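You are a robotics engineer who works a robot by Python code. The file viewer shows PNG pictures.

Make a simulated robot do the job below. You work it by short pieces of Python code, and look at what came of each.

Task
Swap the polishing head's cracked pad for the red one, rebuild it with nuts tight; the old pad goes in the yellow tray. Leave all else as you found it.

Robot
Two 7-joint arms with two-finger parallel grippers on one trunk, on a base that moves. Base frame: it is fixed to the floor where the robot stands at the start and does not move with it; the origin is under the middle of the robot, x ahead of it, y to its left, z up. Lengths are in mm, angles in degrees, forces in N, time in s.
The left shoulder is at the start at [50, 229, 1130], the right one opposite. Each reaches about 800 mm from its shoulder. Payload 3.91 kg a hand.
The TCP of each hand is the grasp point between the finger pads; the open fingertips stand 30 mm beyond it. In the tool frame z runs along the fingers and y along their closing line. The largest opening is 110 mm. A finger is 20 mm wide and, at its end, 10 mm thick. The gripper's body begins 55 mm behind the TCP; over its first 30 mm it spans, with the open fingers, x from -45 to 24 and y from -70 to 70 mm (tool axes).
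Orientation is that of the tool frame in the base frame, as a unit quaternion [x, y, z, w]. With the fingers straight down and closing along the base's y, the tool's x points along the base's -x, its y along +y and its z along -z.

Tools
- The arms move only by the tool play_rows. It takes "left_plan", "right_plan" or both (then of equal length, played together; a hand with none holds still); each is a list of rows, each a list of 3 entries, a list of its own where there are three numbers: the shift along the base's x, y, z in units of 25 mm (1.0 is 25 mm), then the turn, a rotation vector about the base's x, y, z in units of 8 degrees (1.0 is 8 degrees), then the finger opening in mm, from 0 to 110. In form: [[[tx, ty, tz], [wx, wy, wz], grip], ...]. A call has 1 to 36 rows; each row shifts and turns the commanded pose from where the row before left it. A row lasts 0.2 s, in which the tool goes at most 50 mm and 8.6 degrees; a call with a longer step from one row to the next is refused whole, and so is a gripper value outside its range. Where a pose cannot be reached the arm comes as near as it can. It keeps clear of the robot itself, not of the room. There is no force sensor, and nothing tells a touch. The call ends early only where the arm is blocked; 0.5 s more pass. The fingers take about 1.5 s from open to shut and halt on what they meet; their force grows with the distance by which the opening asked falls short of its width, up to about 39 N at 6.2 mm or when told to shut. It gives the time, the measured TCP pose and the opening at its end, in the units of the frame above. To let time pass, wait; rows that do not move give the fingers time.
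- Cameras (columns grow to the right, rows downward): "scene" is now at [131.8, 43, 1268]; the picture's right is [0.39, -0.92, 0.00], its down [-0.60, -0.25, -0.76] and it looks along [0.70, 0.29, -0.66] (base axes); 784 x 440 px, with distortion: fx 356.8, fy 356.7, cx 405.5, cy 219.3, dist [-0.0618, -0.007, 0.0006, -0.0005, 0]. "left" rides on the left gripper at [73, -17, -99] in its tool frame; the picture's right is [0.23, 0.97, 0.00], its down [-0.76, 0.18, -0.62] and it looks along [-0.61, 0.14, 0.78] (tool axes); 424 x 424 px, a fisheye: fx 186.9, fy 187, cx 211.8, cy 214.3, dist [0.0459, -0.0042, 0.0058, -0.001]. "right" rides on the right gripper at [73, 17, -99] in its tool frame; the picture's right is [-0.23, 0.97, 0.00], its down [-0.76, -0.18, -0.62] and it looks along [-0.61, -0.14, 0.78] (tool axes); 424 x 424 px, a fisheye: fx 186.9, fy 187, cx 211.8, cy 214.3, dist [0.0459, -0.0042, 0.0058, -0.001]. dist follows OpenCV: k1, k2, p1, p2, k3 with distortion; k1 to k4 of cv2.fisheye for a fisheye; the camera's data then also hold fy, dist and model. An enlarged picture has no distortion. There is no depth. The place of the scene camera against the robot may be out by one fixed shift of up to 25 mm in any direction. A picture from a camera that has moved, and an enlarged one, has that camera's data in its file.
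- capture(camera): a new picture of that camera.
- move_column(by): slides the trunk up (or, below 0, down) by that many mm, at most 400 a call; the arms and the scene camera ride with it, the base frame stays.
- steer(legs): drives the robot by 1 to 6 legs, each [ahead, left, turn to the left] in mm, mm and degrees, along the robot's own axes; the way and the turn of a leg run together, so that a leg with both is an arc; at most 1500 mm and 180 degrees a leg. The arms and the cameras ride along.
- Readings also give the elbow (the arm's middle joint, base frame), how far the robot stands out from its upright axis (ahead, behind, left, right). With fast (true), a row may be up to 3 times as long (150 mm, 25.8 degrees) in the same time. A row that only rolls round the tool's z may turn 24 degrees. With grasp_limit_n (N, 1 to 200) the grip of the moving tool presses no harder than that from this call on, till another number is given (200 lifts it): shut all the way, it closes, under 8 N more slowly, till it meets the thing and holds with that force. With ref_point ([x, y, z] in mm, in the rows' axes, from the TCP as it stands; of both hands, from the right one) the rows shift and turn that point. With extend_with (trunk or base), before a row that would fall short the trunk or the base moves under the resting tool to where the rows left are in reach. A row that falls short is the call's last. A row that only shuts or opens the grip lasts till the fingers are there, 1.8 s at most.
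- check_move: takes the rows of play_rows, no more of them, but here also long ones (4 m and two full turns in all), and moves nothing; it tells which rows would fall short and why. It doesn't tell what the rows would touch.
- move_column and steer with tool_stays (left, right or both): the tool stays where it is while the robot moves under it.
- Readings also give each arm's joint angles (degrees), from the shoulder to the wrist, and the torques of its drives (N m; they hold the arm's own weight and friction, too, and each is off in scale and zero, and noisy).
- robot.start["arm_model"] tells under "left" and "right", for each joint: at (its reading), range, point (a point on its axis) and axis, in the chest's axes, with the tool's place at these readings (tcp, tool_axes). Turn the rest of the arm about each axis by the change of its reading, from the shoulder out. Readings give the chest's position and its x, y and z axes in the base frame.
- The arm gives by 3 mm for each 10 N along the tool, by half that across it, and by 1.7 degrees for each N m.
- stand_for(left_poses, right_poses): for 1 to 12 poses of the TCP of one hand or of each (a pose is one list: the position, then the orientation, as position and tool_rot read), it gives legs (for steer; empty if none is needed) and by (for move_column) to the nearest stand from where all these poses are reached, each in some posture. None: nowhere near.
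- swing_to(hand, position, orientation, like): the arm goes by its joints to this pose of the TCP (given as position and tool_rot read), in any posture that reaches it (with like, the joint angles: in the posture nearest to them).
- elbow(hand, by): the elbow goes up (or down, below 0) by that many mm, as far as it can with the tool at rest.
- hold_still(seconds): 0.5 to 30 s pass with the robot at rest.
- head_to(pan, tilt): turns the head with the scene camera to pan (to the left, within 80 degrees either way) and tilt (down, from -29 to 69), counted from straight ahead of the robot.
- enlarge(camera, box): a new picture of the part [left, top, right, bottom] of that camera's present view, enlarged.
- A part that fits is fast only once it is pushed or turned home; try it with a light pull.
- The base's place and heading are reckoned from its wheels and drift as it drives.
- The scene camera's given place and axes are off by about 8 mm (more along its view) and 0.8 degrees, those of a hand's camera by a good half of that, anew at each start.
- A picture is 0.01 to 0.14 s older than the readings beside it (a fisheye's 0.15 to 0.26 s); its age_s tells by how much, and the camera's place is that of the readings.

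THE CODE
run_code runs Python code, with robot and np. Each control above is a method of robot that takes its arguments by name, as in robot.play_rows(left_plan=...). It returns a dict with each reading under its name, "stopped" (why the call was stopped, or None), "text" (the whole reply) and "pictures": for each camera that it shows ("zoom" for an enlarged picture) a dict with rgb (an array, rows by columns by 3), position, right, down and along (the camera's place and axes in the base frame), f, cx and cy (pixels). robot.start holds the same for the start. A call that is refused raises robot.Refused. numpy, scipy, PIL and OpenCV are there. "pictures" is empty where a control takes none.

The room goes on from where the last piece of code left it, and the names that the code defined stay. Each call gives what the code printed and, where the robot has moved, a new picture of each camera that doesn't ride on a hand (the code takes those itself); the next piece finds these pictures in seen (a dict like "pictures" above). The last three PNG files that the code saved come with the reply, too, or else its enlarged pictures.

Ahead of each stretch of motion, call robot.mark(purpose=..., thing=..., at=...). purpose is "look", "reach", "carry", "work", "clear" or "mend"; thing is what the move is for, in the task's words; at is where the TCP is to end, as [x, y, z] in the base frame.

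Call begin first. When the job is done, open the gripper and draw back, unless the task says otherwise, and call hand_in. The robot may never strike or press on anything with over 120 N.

Request:
begin()

```text
The code runs in /workdir/runs/start0.
t: 0.0
left_position: [365.7, 333.4, 1014.0]
left_tool_rot: [0.0, 1.0, 0.0, 0.0]
left_gripper_width: 110.1
left_joint angles: [-22.1, 117.4, 23.9, 119.6, 112.0, -77.3, 38.0]
left_joint torques: [10.23, 5.92, 4.08, -1.55, -0.06, -0.05, -0.07]
left_elbow: [122.7, 501.7, 1264.6]
right_position: [415.7, 12.4, 1104.9]
right_tool_rot: [-0.001, 1.0, 0.001, 0.0]
right_gripper_width: 109.8
right_joint angles: [101.7, 10.2, -74.1, 87.5, -78.7, 108.1, -99.3]
right_joint torques: [16.4, 1.35, 5.73, -0.38, -0.12, -0.07, 0.21]
right_elbow: [352.1, -263.7, 1196.3]
trunk travel left (down, up): [-350.0, 153.0]
robot x, y, heading: [1.2, 2.1, 0.1]
stands out: [461.0, 295.0, 575.0, 327.0]
chest position: [-0.5, 0.5, 1128.6]
chest axes: [[1.0, 0.0, 0.0], [0.0, 1.0, 0.0], [0.0, 0.0, 1.0]]
head pan, tilt: [22.7, 40.9]
at 0 s; pictures: scene
```

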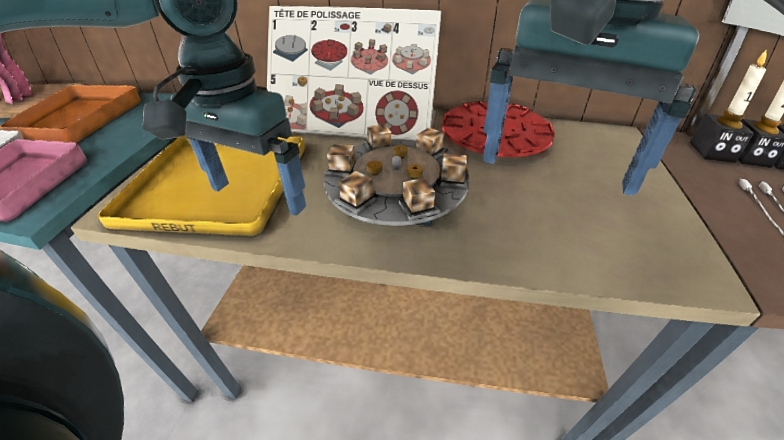

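```python
from PIL import Image
import cv2
print(robot.start.keys())
print(robot.start['text'])
print(robot.start['arm_model'])
def save(p,name,scale=1):
    im=Image.fromarray(np.asarray(p['rgb']).astype(np.uint8))
    if scale!=1: im=im.resize((int(im.width*scale),int(im.height*scale)),Image.LANCZOS)
    im.save(name)
def info(p): return {k:v for k,v in p.items() if k!='rgb'}
r=robot.enlarge(camera='scene',box=[260,0,450,145]); z1=r['pictures']['zoom']; save(z1,'z1.png'); print(info(z1), z1['rgb'].shape)
r=robot.enlarge(camera='scene',box=[315,115,480,235]); z2=r['pictures']['zoom']; save(z2,'z2.png'); print(info(z2))
r=robot.enlarge(camera='scene',box=[430,85,570,175]); z3=r['pictures']['zoom']; save(z3,'z3.png'); print(info(z3))
print(info(robot.start['pictures']['scene']))
```

```text
dict_keys(['stopped', 'text', 't', 'left_position', 'left_tool_rot', 'left_gripper_width', 'left_joint angles', 'left_joint torques', 'left_elbow', 'right_position', 'right_tool_rot', 'right_gripper_width', 'right_joint angles', 'right_joint torques', 'right_elbow', 'trunk travel left (down, up)', 'robot x, y, heading', 'stands out', 'chest position', 'chest axes', 'head pan, tilt', 'pictures', 'arm_model'])
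t: 0.0
left_position: [365.7, 333.4, 1014.0]
left_tool_rot: [0.0, 1.0, 0.0, 0.0]
left_gripper_width: 110.1
left_joint angles: [-22.1, 117.4, 23.9, 119.6, 112.0, -77.3, 38.0]
left_joint torques: [10.23, 5.92, 4.08, -1.55, -0.06, -0.05, -0.07]
left_elbow: [122.7, 501.7, 1264.6]
right_position: [415.7, 12.4, 1104.9]
right_tool_rot: [-0.001, 1.0, 0.001, 0.0]
right_gripper_width: 109.8
right_joint angles: [101.7, 10.2, -74.1, 87.5, -78.7, 108.1, -99.3]
right_joint torques: [16.4, 1.35, 5.73, -0.38, -0.12, -0.07, 0.21]
right_elbow: [352.1, -263.7, 1196.3]
trunk travel left (down, up): [-350.0, 153.0]
robot x, y, heading: [1.2, 2.1, 0.1]
stands out: [461.0, 295.0, 575.0, 327.0]
chest position: [-0.5, 0.5, 1128.6]
chest axes: [[1.0, 0.0, 0.0], [0.0, 1.0, 0.0], [0.0, 0.0, 1.0]]
head pan, tilt: [22.7, 40.9]
{'left': {'at': [-22.1, 117.36, 23.91, 119.63, 111.96, -77.28, 38.01], 'range': [[-66.0, 170.0], [-23.0, 147.0], [-147.0, 147.0], [2.0, 144.0], [-164.0, 164.0], [-115.0, 115.0], [-172.0, 172.0]], 'point': [[50.0, 164.6, 0.0], [50.0, 229.0, 0.0], [66.1, 311.6, 39.6], [123.3, 500.6, 131.8], [209.8, 456.5, 118.0], [366.5, 333.9, 73.2], [366.6, 333.9, 18.2]], 'axis': [[0.0, -1.0, 0.0], [0.9265, 0.0, -0.3763], [-0.173, -0.8881, -0.4259], [0.07, 0.4202, -0.9047], [-0.7685, 0.601, 0.2197], [-0.6161, -0.7877, -0.0002], [-0.0005, 0.0002, 1.0]], 'slides': [False, False, False, False, False, False, False], 'tcp': [366.6, 333.8, -116.8], 'tool_axes': [[-1.0, 0.0004, -0.0005], [0.0004, 1.0, -0.0002], [0.0005, -0.0002, -1.0]]}, 'right': {'at': [101.69, 10.25, -74.12, 87.5, -78.71, 108.11, -99.32], 'range': [[-66.0, 170.0], [-23.0, 147.0], [-147.0, 147.0], [2.0, 144.0], [-164.0, 164.0], [-115.0, 115.0], [-172.0, 172.0]], 'point': [[50.0, -164.6, 0.0], [50.0, -229.0, 0.0], [139.6, -245.5, 18.5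], [351.0, -265.2, 67.9], [384.9, -179.6, 101.5], [416.3, 11.8, 164.9], [416.3, 11.8, 109.9]], 'axis': [[0.0, -1.0, 0.0], [0.2026, 0.0, -0.9793], [0.9636, -0.1779, 0.1994], [-0.2426, -0.2693, 0.932], [0.1539, 0.9378, 0.3111], [-0.9868, 0.162, 0.0], [0.0, 0.0002, -1.0]], 'slides': [False, False, False, False, False, False, False], 'tcp': [416.3, 11.8, -25.1], 'tool_axes': [[-1.0, 0.0001, 0.0], [0.0001, 1.0, 0.0002], [0.0, 0.0002, -1.0]]}}
{'position': array([ 131.8,   43. , 1268. ]), 'right': array([ 0.3864, -0.9223,  0.    ]), 'down': array([-0.6042, -0.2531, -0.7556]), 'along': array([ 0.6969,  0.292 , -0.655 ]), 'f': 1028.8, 'cx': 544.0, 'cy': 658.7, 'age_s': 0.109} (443, 784, 3)
{'position': array([ 131.8,   43. , 1268. ]), 'right': array([ 0.3864, -0.9223,  0.    ]), 'down': array([-0.6042, -0.2531, -0.7556]), 'along': array([ 0.6969,  0.292 , -0.655 ]), 'f': 1306.0, 'cx': 421.4, 'cy': 385.6, 'age_s': 0.109}
{'position': array([ 131.8,   43. , 1268. ]), 'right': array([ 0.3864, -0.9223,  0.    ]), 'down': array([-0.6042, -0.2531, -0.7556]), 'along': array([ 0.6969,  0.292 , -0.655 ]), 'f': 1691.4, 'cx': -66.3, 'cy': 653.6, 'age_s': 0.109}
{'position': array([ 131.8,   43. , 1268. ]), 'right': array([ 0.3864, -0.9223,  0.    ]), 'down': array([-0.6042, -0.2531, -0.7556]), 'along': array([ 0.6969,  0.292 , -0.655 ]), 'f': 356.8, 'cx': 405.5, 'cy': 219.3, 'fy': 356.7, 'dist': array([-0.0618, -0.007 ,  0.0006, -0.0005,  0.    ]), 'model': 'radial', 'age_s': 0.109}
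at 0 s; pictures: z1.png, z2.png, z3.png
```

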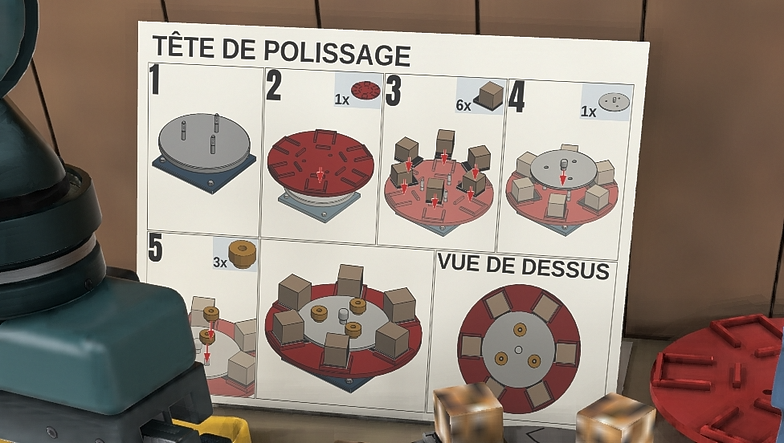

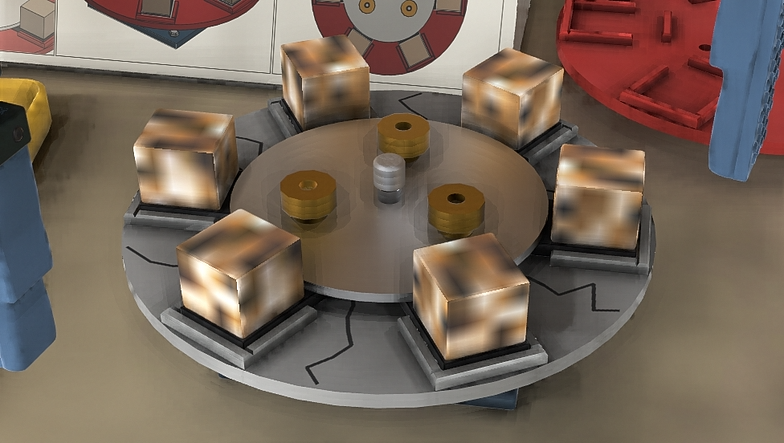

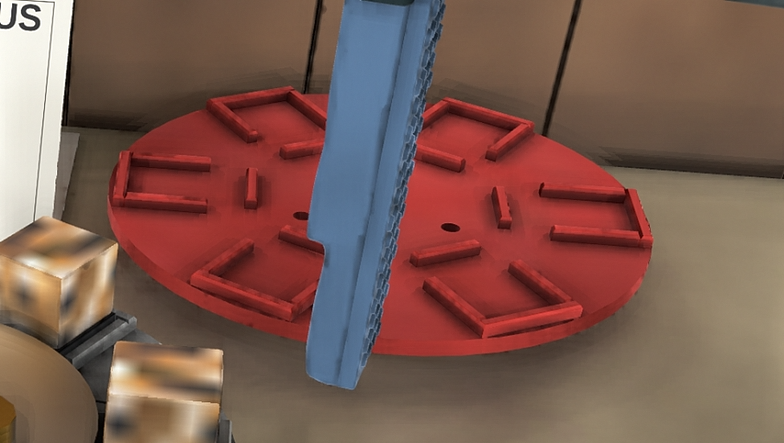

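```python
r=robot.enlarge(camera='scene',box=[268,15,355,78]); save(r['pictures']['zoom'],'z1.png')
r=robot.enlarge(camera='scene',box=[347,15,440,80]); save(r['pictures']['zoom'],'z2.png')
r=robot.enlarge(camera='scene',box=[275,70,440,140]); save(r['pictures']['zoom'],'z3.png')
```

```text
at 0 s; pictures: z1.png, z2.png, z3.png
```

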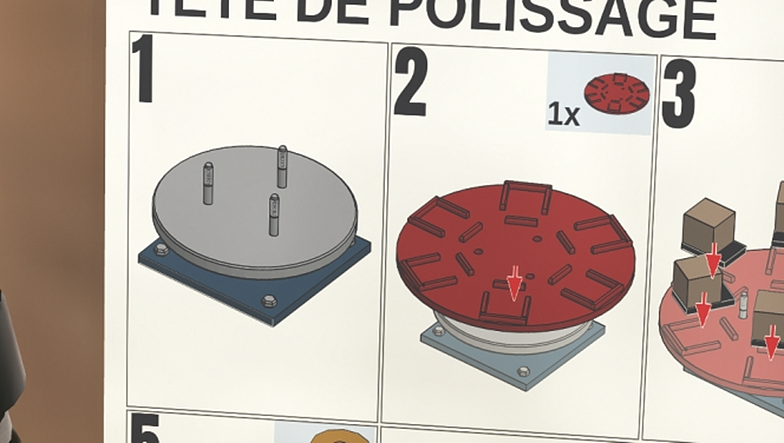

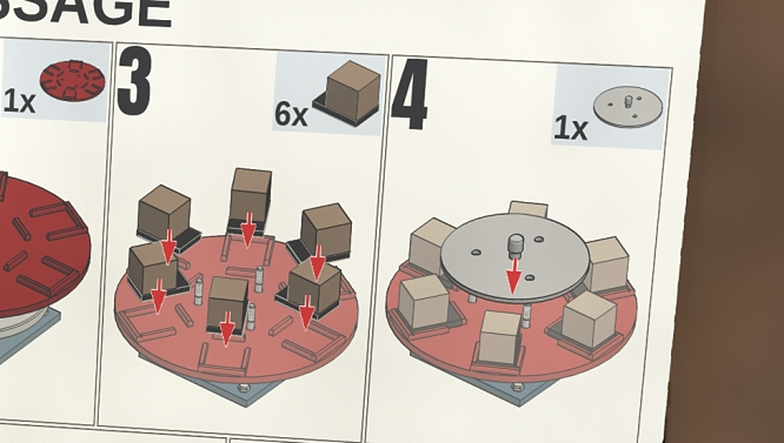

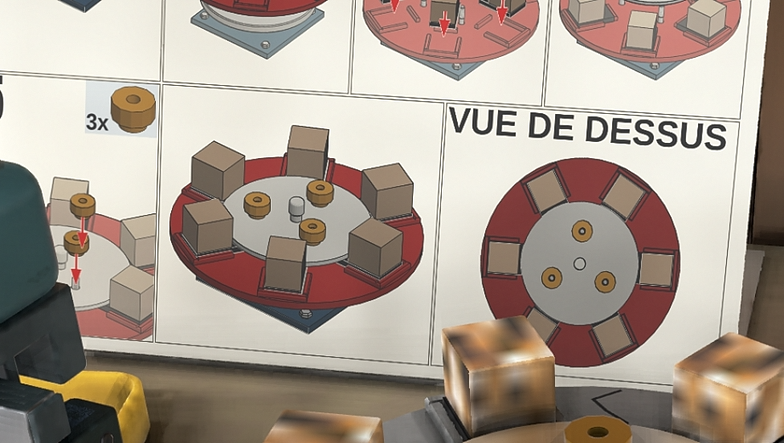

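```python
r=robot.capture(camera='left'); L0=r['pictures']['left']; save(L0,'l.png',2); print(info(L0))
r=robot.capture(camera='right'); R0=r['pictures']['right']; save(R0,'r.png',2); print(info(R0))
S0=robot.capture(camera='scene')['pictures']['scene']; save(S0,'s.png',2)
```

```text
{'position': array([ 294. ,  317.3, 1110.4]), 'right': array([-2.258e-01,  9.741e-01,  7.000e-04]), 'down': array([0.7621, 0.1762, 0.623 ]), 'along': array([ 0.6068,  0.1412, -0.7823]), 'f': 186.9, 'cx': 211.8, 'cy': 214.3, 'fy': 187.0, 'dist': array([ 0.0459, -0.0042,  0.0058, -0.001 ]), 'model': 'fisheye', 'age_s': 0.202}
{'position': array([ 342.2,   28.8, 1203.2]), 'right': array([2.275e-01, 9.737e-01, 9.000e-04]), 'down': array([ 0.7612, -0.1784,  0.6235]), 'along': array([ 0.6073, -0.1411, -0.7819]), 'f': 186.9, 'cx': 211.8, 'cy': 214.3, 'fy': 187.0, 'dist': array([ 0.0459, -0.0042,  0.0058, -0.001 ]), 'model': 'fisheye', 'age_s': 0.228}
at 0 s; pictures: l.png, r.png, s.png
```

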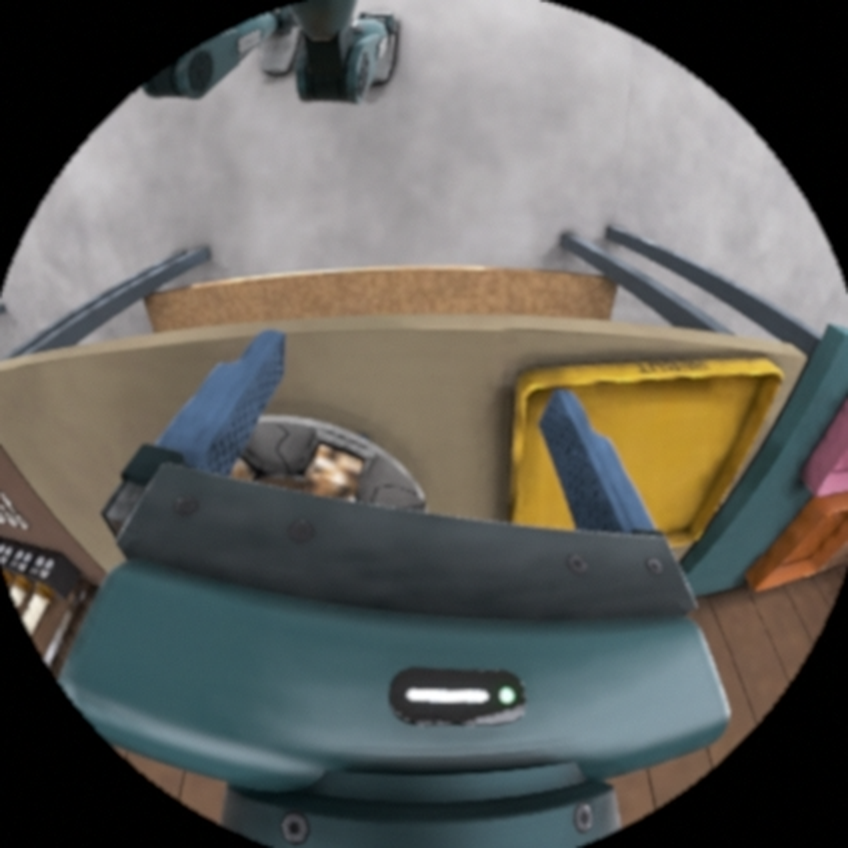

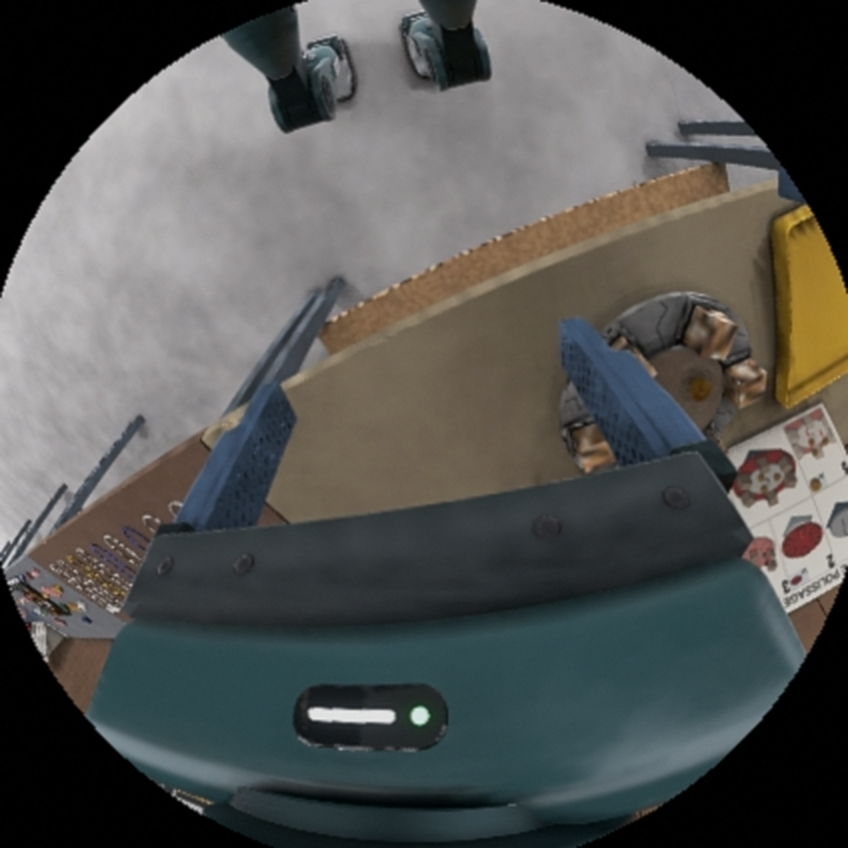

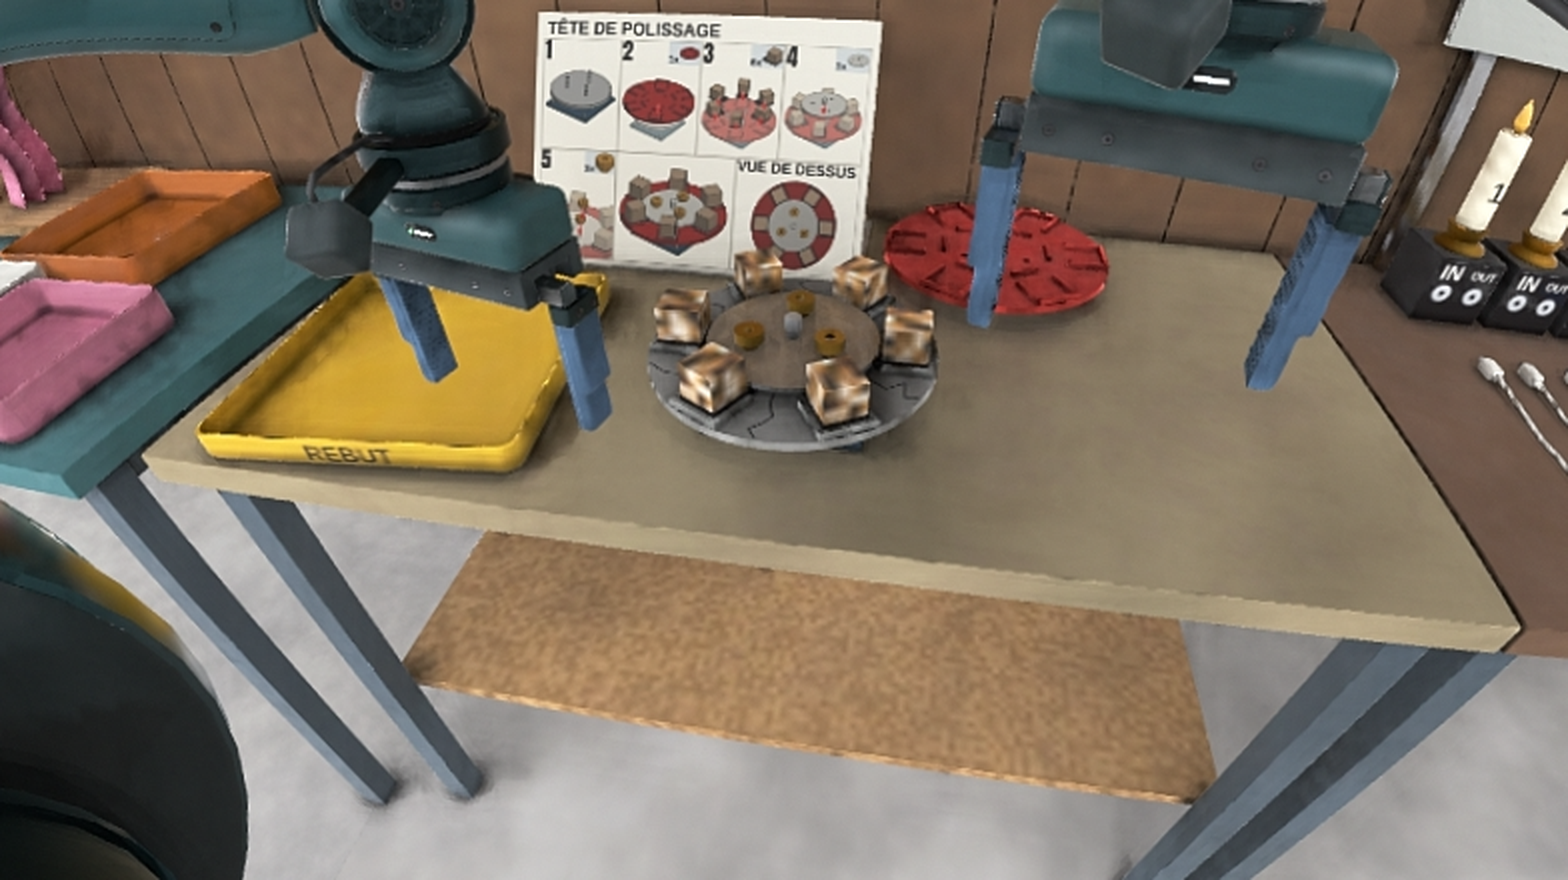

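```python
from scipy.spatial.transform import Rotation as Rot
from scipy.optimize import least_squares
np.set_printoptions(precision=2,suppress=True,linewidth=160)
def camR(p):
    M=np.array([p['right'],p['down'],p['along']],float).T
    u,s,vt=np.linalg.svd(M); return u@vt
def ray(p,uv):
    uv=np.array(uv,float).reshape(-1,1,2)
    K=np.array([[p['f'],0,p['cx']],[0,p.get('fy',p['f']),p['cy']],[0,0,1]])
    m=p.get('model')
    if m=='fisheye': n=cv2.fisheye.undistortPoints(uv,K,np.array(p['dist'],float))
    elif m: n=cv2.undistortPoints(uv,K,np.array(p['dist'],float))
    else: n=(uv-[p['cx'],p['cy']])/p['f']
    n=n.reshape(-1,2); d=np.c_[n,np.ones(len(n))]@camR(p).T
    return d/np.linalg.norm(d,axis=1)[:,None]
def proj(p,P):
    P=np.array(P,float).reshape(-1,3)
    c=(P-p['position'])@camR(p)
    K=np.array([[p['f'],0,p['cx']],[0,p.get('fy',p['f']),p['cy']],[0,0,1]])
    m=p.get('model')
    if m=='fisheye':
        r=np.hypot(c[:,0],c[:,1]); th=np.arctan2(r,c[:,2]); k=p['dist']
        td=th*(1+k[0]*th**2+k[1]*th**4+k[2]*th**6+k[3]*th**8)
        return c[:,:2]*(td/np.maximum(r,1e-9))[:,None]*[K[0,0],K[1,1]]+[K[0,2],K[1,2]]
    elif m: return cv2.projectPoints(c.reshape(-1,1,3),np.zeros(3),np.zeros(3),K,np.array(p['dist'],float))[0].reshape(-1,2)
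    return c[:,:2]/c[:,2:]*p['f']+[p['cx'],p['cy']]
def onz(p,uv,z):
    d=ray(p,uv); t=(z-p['position'][2])/d[:,2]; return p['position']+d*t[:,None]
def tri(obs):
    A=np.zeros((3,3));b=np.zeros(3)
    for p,uv in obs:
        d=ray(p,uv)[0]; M=np.eye(3)-np.outer(d,d); A+=M; b+=M@p['position']
    X=np.linalg.solve(A,b)
    return X,[round(float(np.linalg.norm(np.cross(ray(p,uv)[0],X-p['position']))),1) for p,uv in obs]
def zoom(cam,box,name=None):
    z=robot.enlarge(camera=cam,box=[int(b) for b in box])['pictures']['zoom']
    if name: save(z,name)
    return z
ZR0=zoom('right',[270,130,400,260],'z1.png'); print(info(ZR0),ZR0['rgb'].shape)
ZL0=zoom('left',[100,180,230,270],'z2.png'); print(info(ZL0),ZL0['rgb'].shape)
ZS0=zoom('scene',[350,125,445,195],'z3.png'); print(info(ZS0),ZS0['rgb'].shape)
```

```text
{'position': array([ 342.2,   28.8, 1203.2]), 'right': array([0.23, 0.97, 0.  ]), 'down': array([ 0.76, -0.18,  0.62]), 'along': array([ 0.61, -0.14, -0.78]), 'f': 334.9, 'cx': -107.9, 'cy': 270.6, 'age_s': 0.228} (424, 424, 3)
{'position': array([ 294. ,  317.3, 1110.4]), 'right': array([-0.23,  0.97,  0.  ]), 'down': array([0.76, 0.18, 0.62]), 'along': array([ 0.61,  0.14, -0.78]), 'f': 537.9, 'cx': 370.0, 'cy': 175.3, 'age_s': 0.202} (424, 424, 3)
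{'position': array([ 131.8,   43. , 1268. ]), 'right': array([ 0.39, -0.92,  0.  ]), 'down': array([-0.6 , -0.25, -0.76]), 'along': array([ 0.7 ,  0.29, -0.66]), 'f': 2239.4, 'cx': 442.4, 'cy': 595.9, 'age_s': 0.109} (443, 784, 3)
at 0 s; pictures: z1.png, z2.png, z3.png
```

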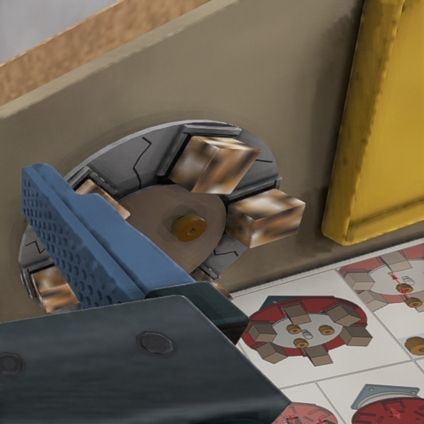

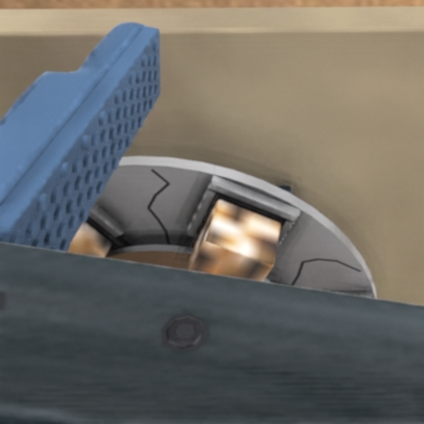

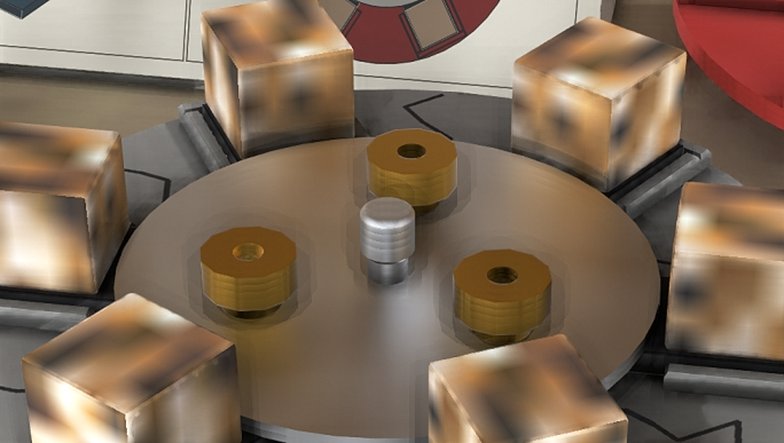

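```python
ZH=z2
for a,b,c in [((318,382),(153,169),(143,137)),((307,369),(168,183),(151,144)),((351,343),(149,208),(134,166))]:
    print('hands',tri([(ZL0,b),(ZR0,c)]),' all',tri([(ZH,a),(ZL0,b),(ZR0,c)]))
print('nut',tri([(ZS0,(248,251)),(ZR0,(190,229))]))
# fingertips overlay
def Rq(q): return Rot.from_quat(q).as_matrix()
st=robot.start
for h in ['left','right']:
    P=np.array(st[h+'_position']);R=Rq(st[h+'_tool_rot'])
    for s in (-1,1):
        pts=[P+R@np.array([x,s*y,30]) for x in(-10,10) for y in (55,65)]
        print(h,s,proj(S0,pts).round(1).tolist())
ZA=zoom('scene',[180,140,320,225],'z1.png');ZB=zoom('scene',[460,120,660,210],'z2.png')
for Z,h,n in((ZA,'left','z1.png'),(ZB,'right','z2.png')):
    im=np.ascontiguousarray(Z['rgb']).copy()
    P=np.array(st[h+'_position']);R=Rq(st[h+'_tool_rot'])
    for s in (-1,1):
        pts=[P+R@np.array([x,s*y,30]) for x in(-10,10) for y in (55,65)]
        for u in proj(Z,pts): cv2.circle(im,tuple(int(round(x)) for x in u),2,(255,0,0),-1)
    Image.fromarray(im).save(n)
```

```text
hands (array([496.24, 241.11, 874.62]), [2.7, 2.7])  all (array([494.45, 241.88, 891.13]), [16.9, 7.7, 12.4])
hands (array([504.36, 249.44, 875.4 ]), [2.4, 2.4])  all (array([502.25, 250.26, 890.87]), [16.0, 7.1, 11.7])
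hands (array([524.81, 238.57, 875.65]), [3.3, 3.3])  all (array([522.55, 239.41, 891.72]), [17.3, 7.5, 12.8])
nut (array([565.02, 269.56, 948.05]), [14.3, 14.3])
left -1 [[302.8, 225.7], [309.8, 227.9], [292.7, 236.4], [299.9, 238.7]]
left 1 [[232.9, 203.8], [227.1, 202.0], [221.7, 212.9], [215.9, 211.0]]
right -1 [[623.6, 208.1], [635.5, 210.9], [624.9, 221.9], [637.3, 224.9]]
right 1 [[500.9, 179.6], [490.5, 177.3], [496.6, 191.1], [485.9, 188.6]]
at 0 s; pictures: z1.png, z2.png
```

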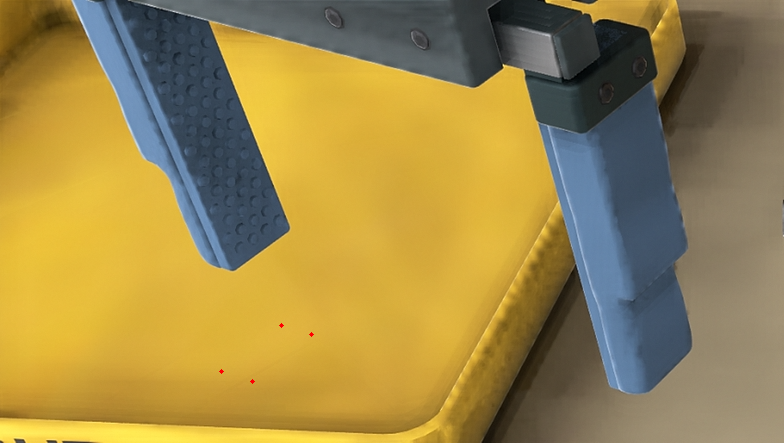

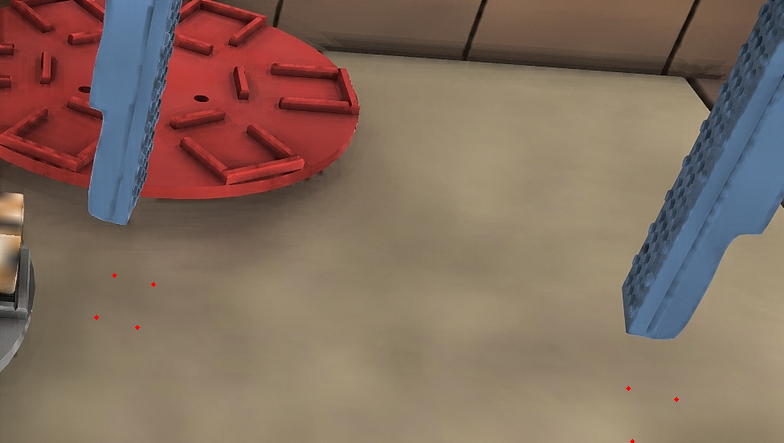

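```python
def tp(h,v,rd=None):
    rd=rd or st
    return np.array(rd[h+'_position'])+Rq(rd[h+'_tool_rot'])@np.array(v,float)
corr=[(ZA,tp('left',[-10,55,30]),(290,230)),(ZA,tp('left',[10,55,30]),(234,270)),(ZA,tp('left',[10,-55,30]),(611,387)),(ZA,tp('left',[-10,-65,30]),(692,350)),
(ZB,tp('right',[10,65,30]),(89,214)),(ZB,tp('right',[10,55,30]),(128,223)),(ZB,tp('right',[-10,-55,30]),(622,289)),(ZB,tp('right',[10,-55,30]),(627,333))]
def adj(p,x):
    # x: shift (mm) and rotation (deg) in the camera's own axes
    q=dict(p); R=camR(p); q['position']=np.array(p['position'])+R@np.array(x[:3]); R2=R@Rot.from_rotvec(np.radians(x[3:6])).as_matrix()
    q['right'],q['down'],q['along']=R2.T; return q
def res(x):
    r=[]
    for p,P,uv in corr: r+=list((proj(adj(p,x),P)[0]-uv)/5)
    return np.r_[r,x[:3]/15,x[3:]/0.6]
s=least_squares(res,np.zeros(6)); print(s.x,res(s.x)*5, camR(S0)@s.x[:3]); xs=s.x
for a,b,c in [((318,382),(153,169),(143,137)),((307,369),(168,183),(151,144)),((351,343),(149,208),(134,166))]:
    print(' all',tri([(adj(ZH,xs),a),(ZL0,b),(ZR0,c)]))
print('nut',tri([(adj(ZS0,xs),(248,251)),(ZR0,(190,229))]))
FR=[zoom('right',[95,170,175,250]),zoom('right',[260,145,340,225])]
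FL=[zoom('left',[90,150,170,230]),zoom('left',[250,180,330,260])]
def overlay(Z,pts,scale=2,col=(255,0,0),im=None):
    if im is None: im=cv2.resize(np.ascontiguousarray(Z['rgb']),None,fx=scale,fy=scale,interpolation=cv2.INTER_CUBIC)
    for u in proj(Z,pts):
        if np.all(np.abs(u)<1e5): cv2.circle(im,tuple(int(round((x+.5)*scale-.5)) for x in u),2,col,-1)
    return im
for h,F,n in(('right',FR,'z1.png'),('left',FL,'z2.png')):
    pts=[tp(h,[x,s*y,30]) for x in(-10,10) for y in (55,65) for s in (-1,1)]
    Image.fromarray(np.hstack([overlay(Z,pts) for Z in F])).save(n)
```

```text
[ 1.76 23.27  2.46 -0.26  0.17 -0.27] [ 3.04 -1.2  -1.3   2.62 -4.84  0.45  2.71 -2.85 -0.39  3.01  1.09  2.75  0.31 -3.99 -0.23  0.14  0.59  7.76  0.82 -2.17  1.42 -2.23] [-11.67  -6.8  -19.19]
 all (array([496.3 , 240.98, 875.89]), [1.5, 2.1, 3.5])
 all (array([504.22, 249.56, 875.76]), [0.4, 2.3, 2.5])
 all (array([524.82, 238.47, 876.94]), [1.6, 2.6, 4.0])
nut (array([588.76, 287.84, 909.56]), [2.6, 2.6])
at 0 s; pictures: z1.png, z2.png
```

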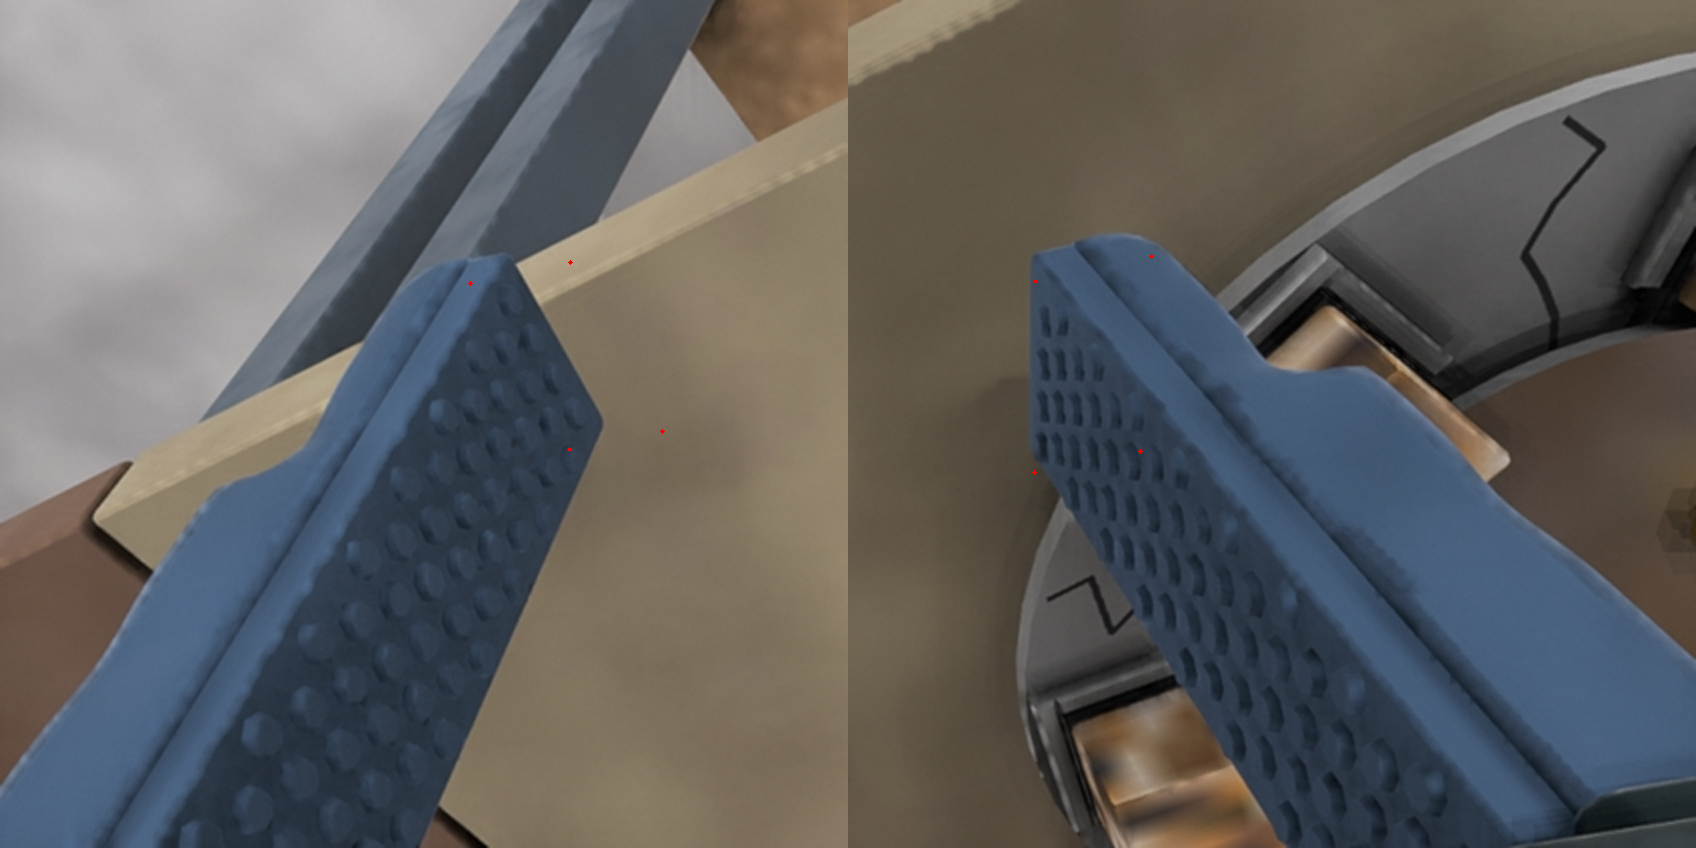

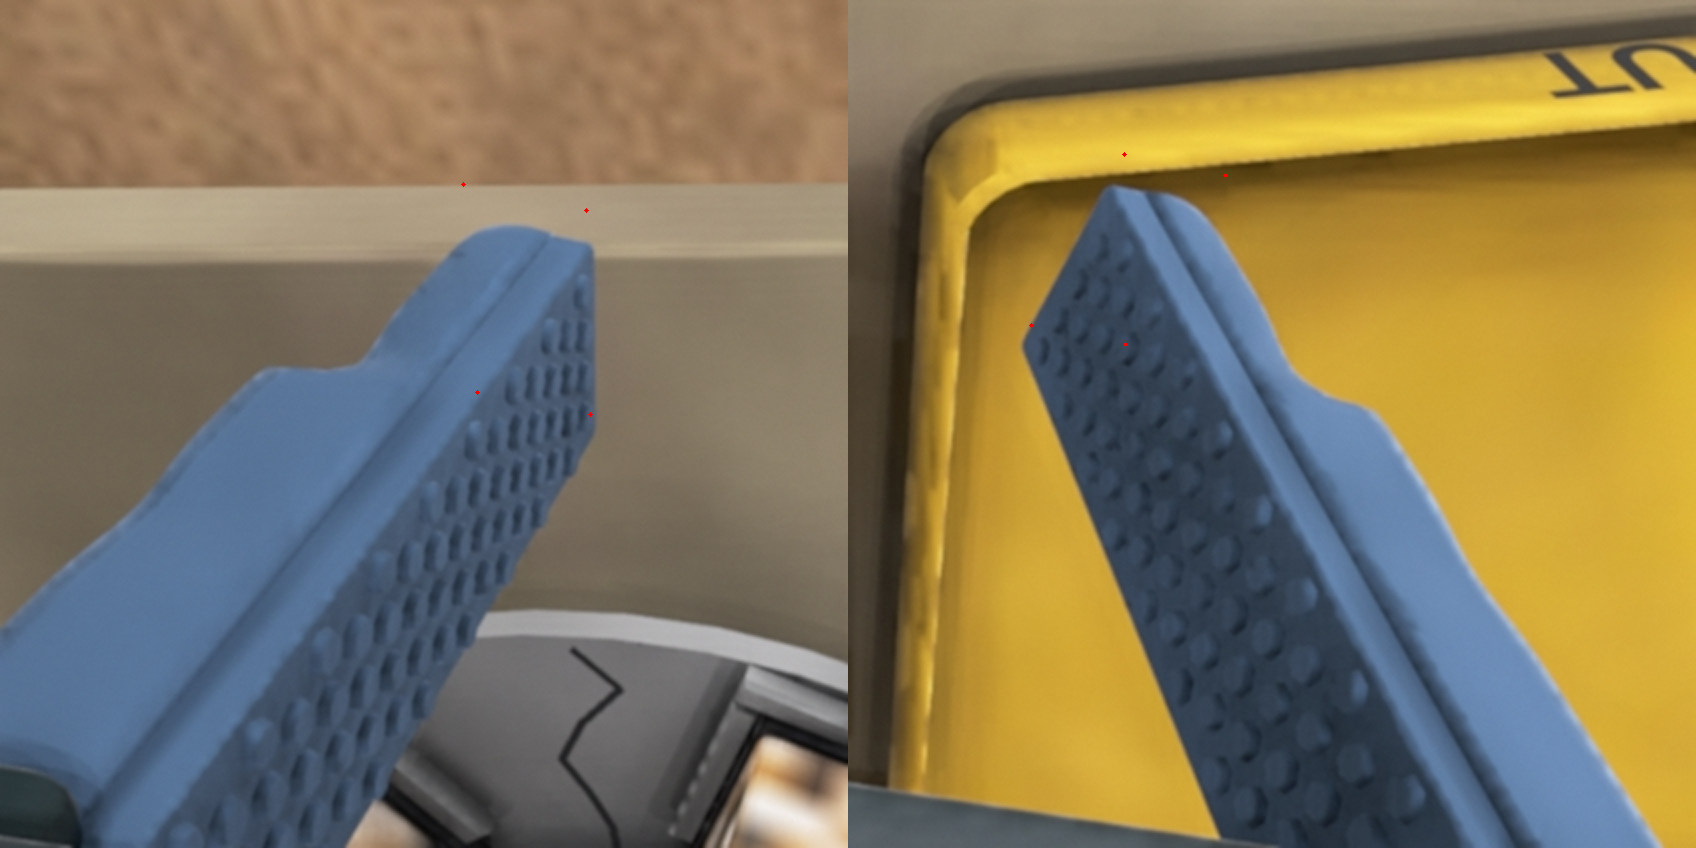

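```python
def grid(Z,name,scale=2,step=50,pts=None):
    im=cv2.resize(np.ascontiguousarray(Z['rgb']),None,fx=scale,fy=scale,interpolation=cv2.INTER_CUBIC)
    if pts is not None: overlay(Z,pts,scale,im=im)
    Image.fromarray(im).save(name)
Q1=zoom('scene',[320,160,400,230]);Q2=zoom('scene',[392,160,475,232]);Q3=zoom('scene',[435,92,560,165])
grid(Q1,'z1.png');grid(Q2,'z2.png');grid(Q3,'z3.png')
```

```text
at 0 s; pictures: z1.png, z2.png, z3.png
```

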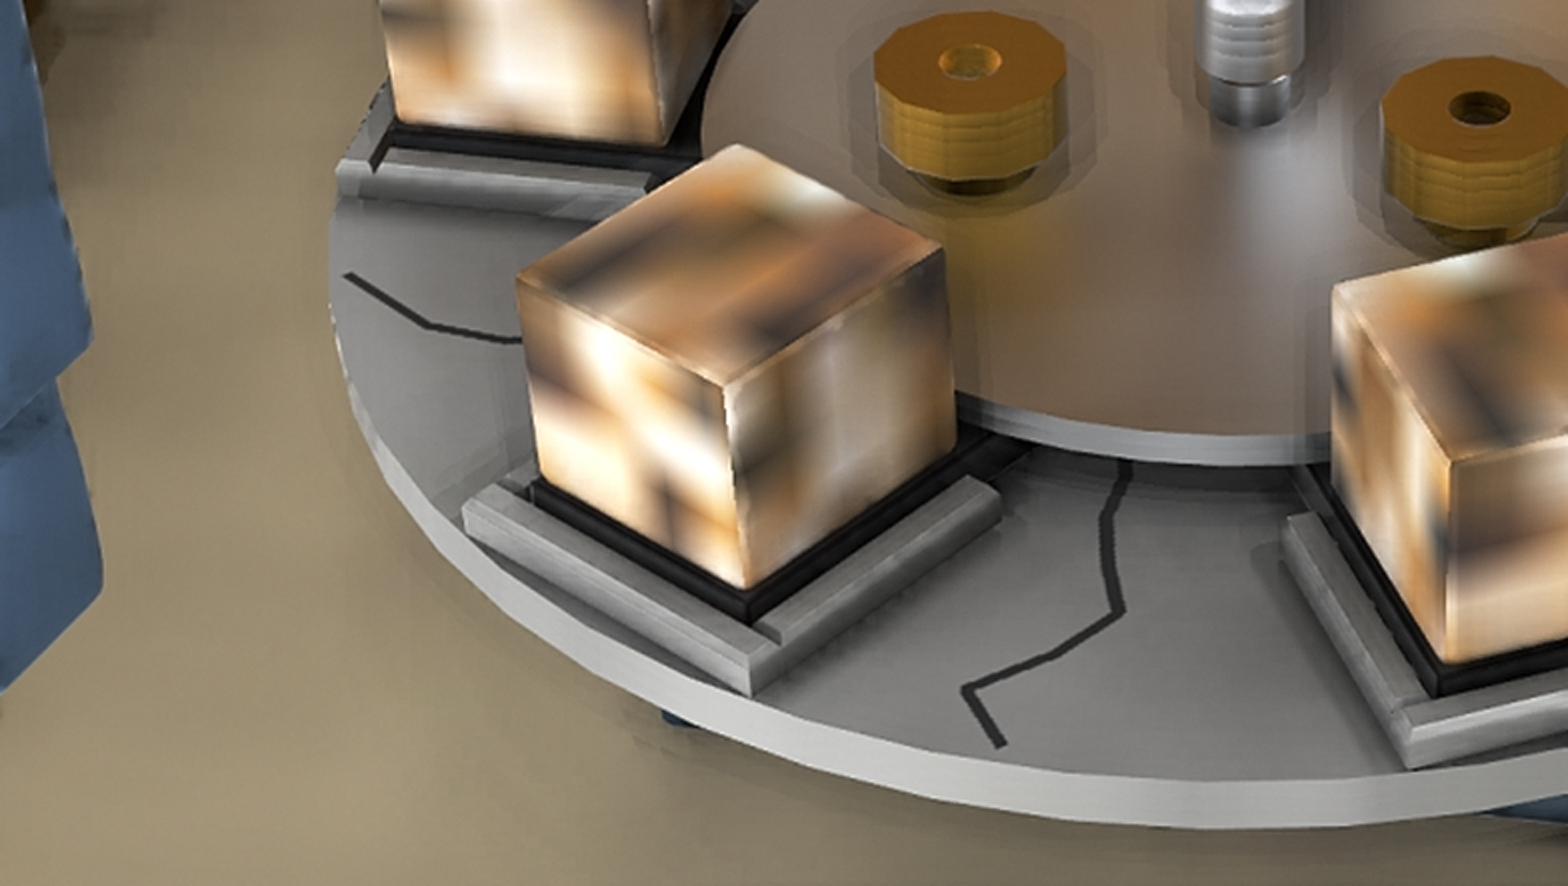

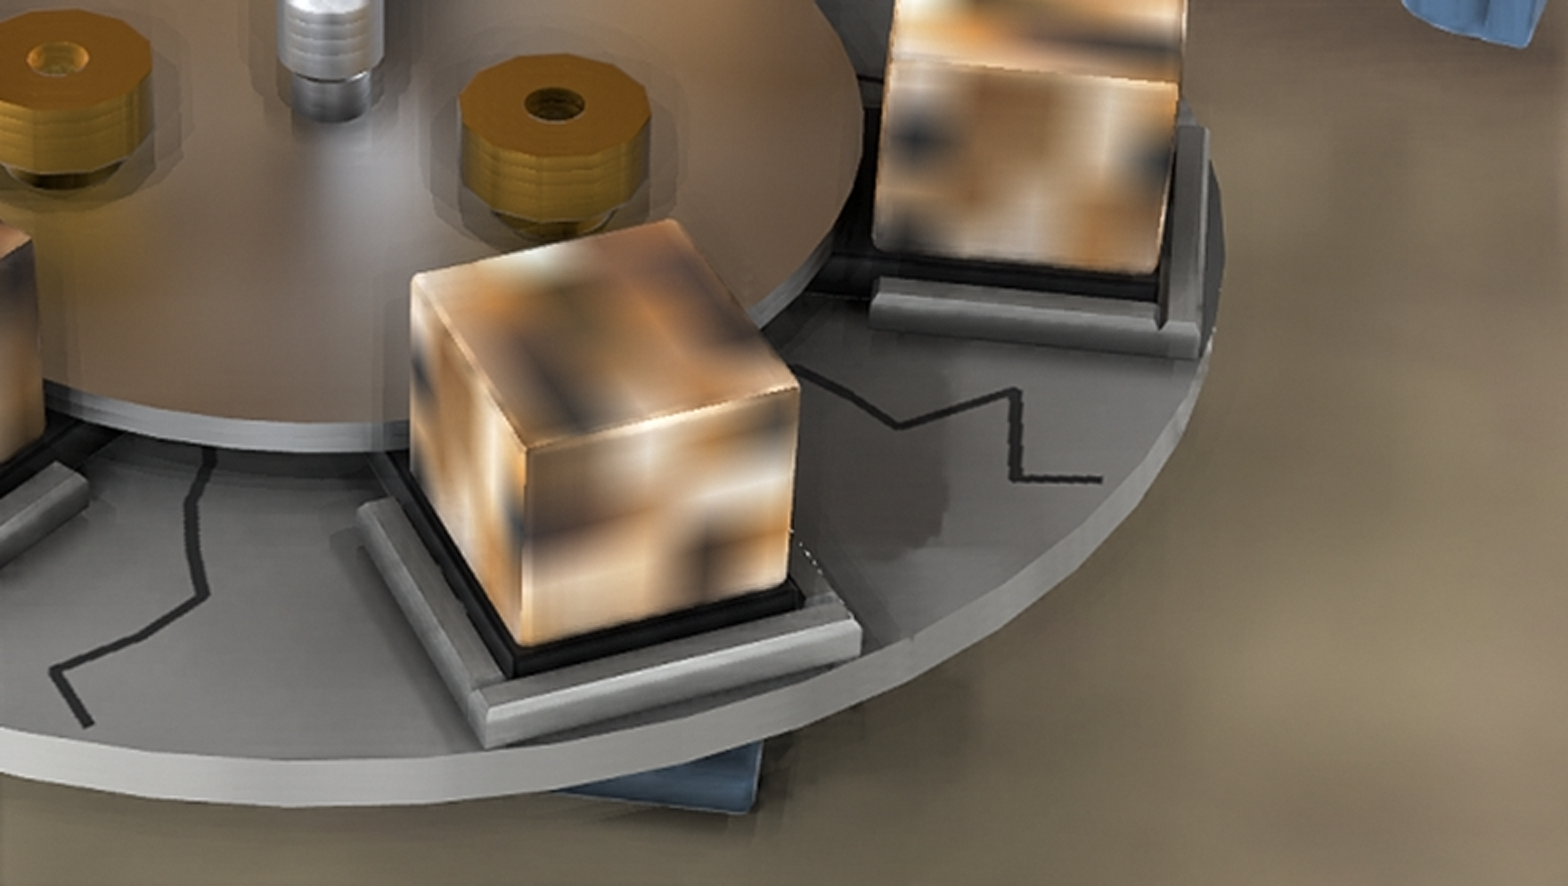

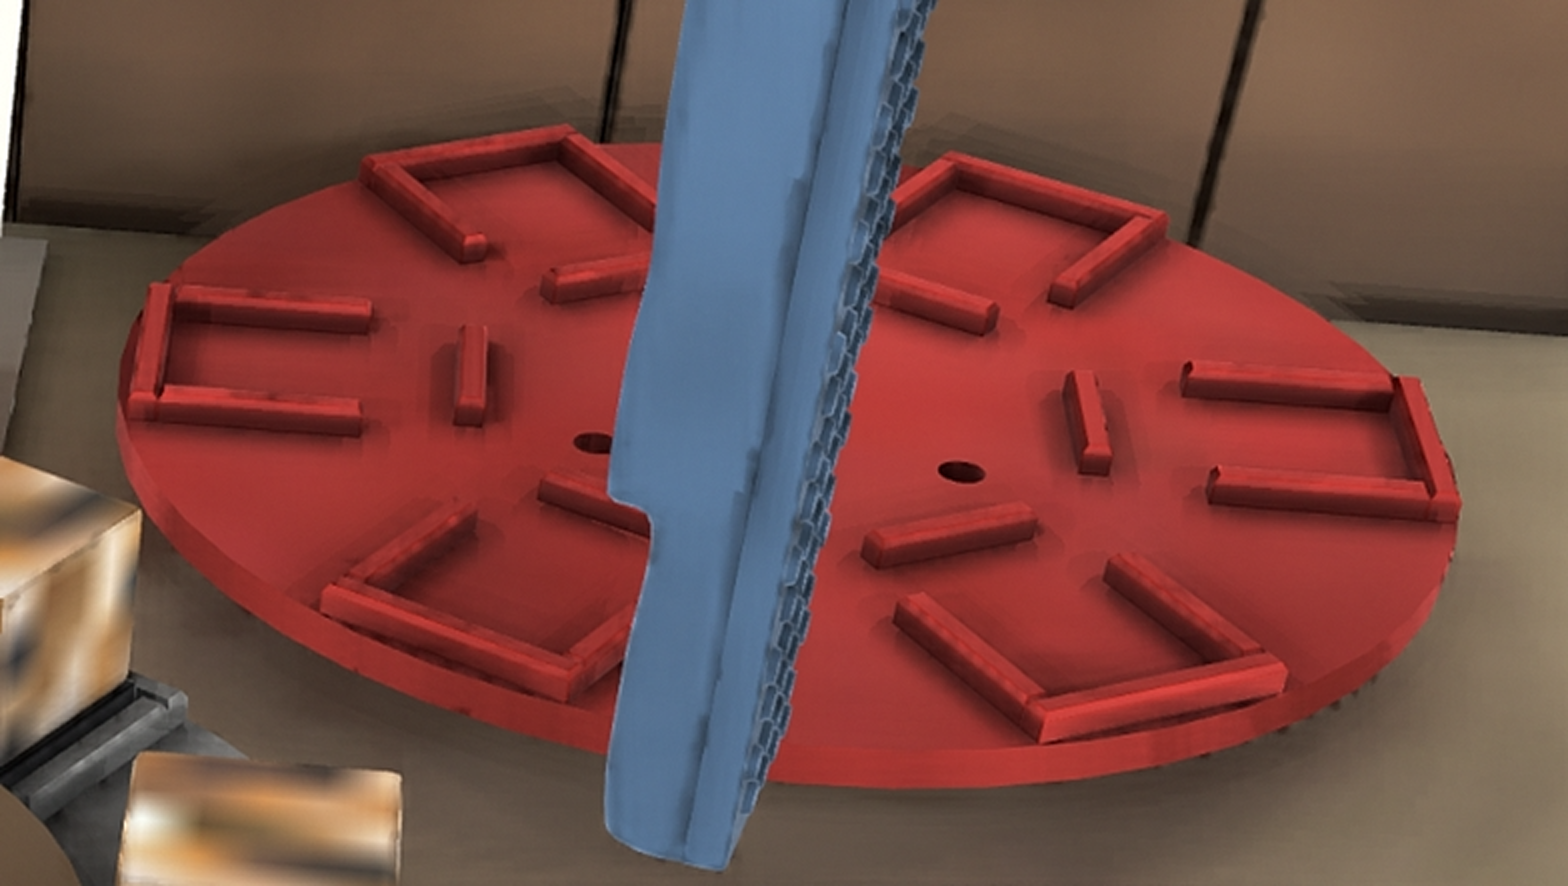

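```python
R1=zoom('right',[318,140,392,214]); L1=zoom('left',[135,200,215,280]); L2=zoom('left',[340,150,415,225]); R2=zoom('right',[355,195,424,264])
Image.fromarray(np.hstack([overlay(Z,[[0,0,1e9]]) for Z in (R1,L1)])).save('z1.png')
Image.fromarray(np.hstack([overlay(Z,[[0,0,1e9]]) for Z in (R2,L2)])).save('z2.png')
Q4=zoom('scene',[60,190,180,250]);grid(Q4,'z3.png')
```

```text
at 0 s; pictures: z1.png, z2.png, z3.png
```

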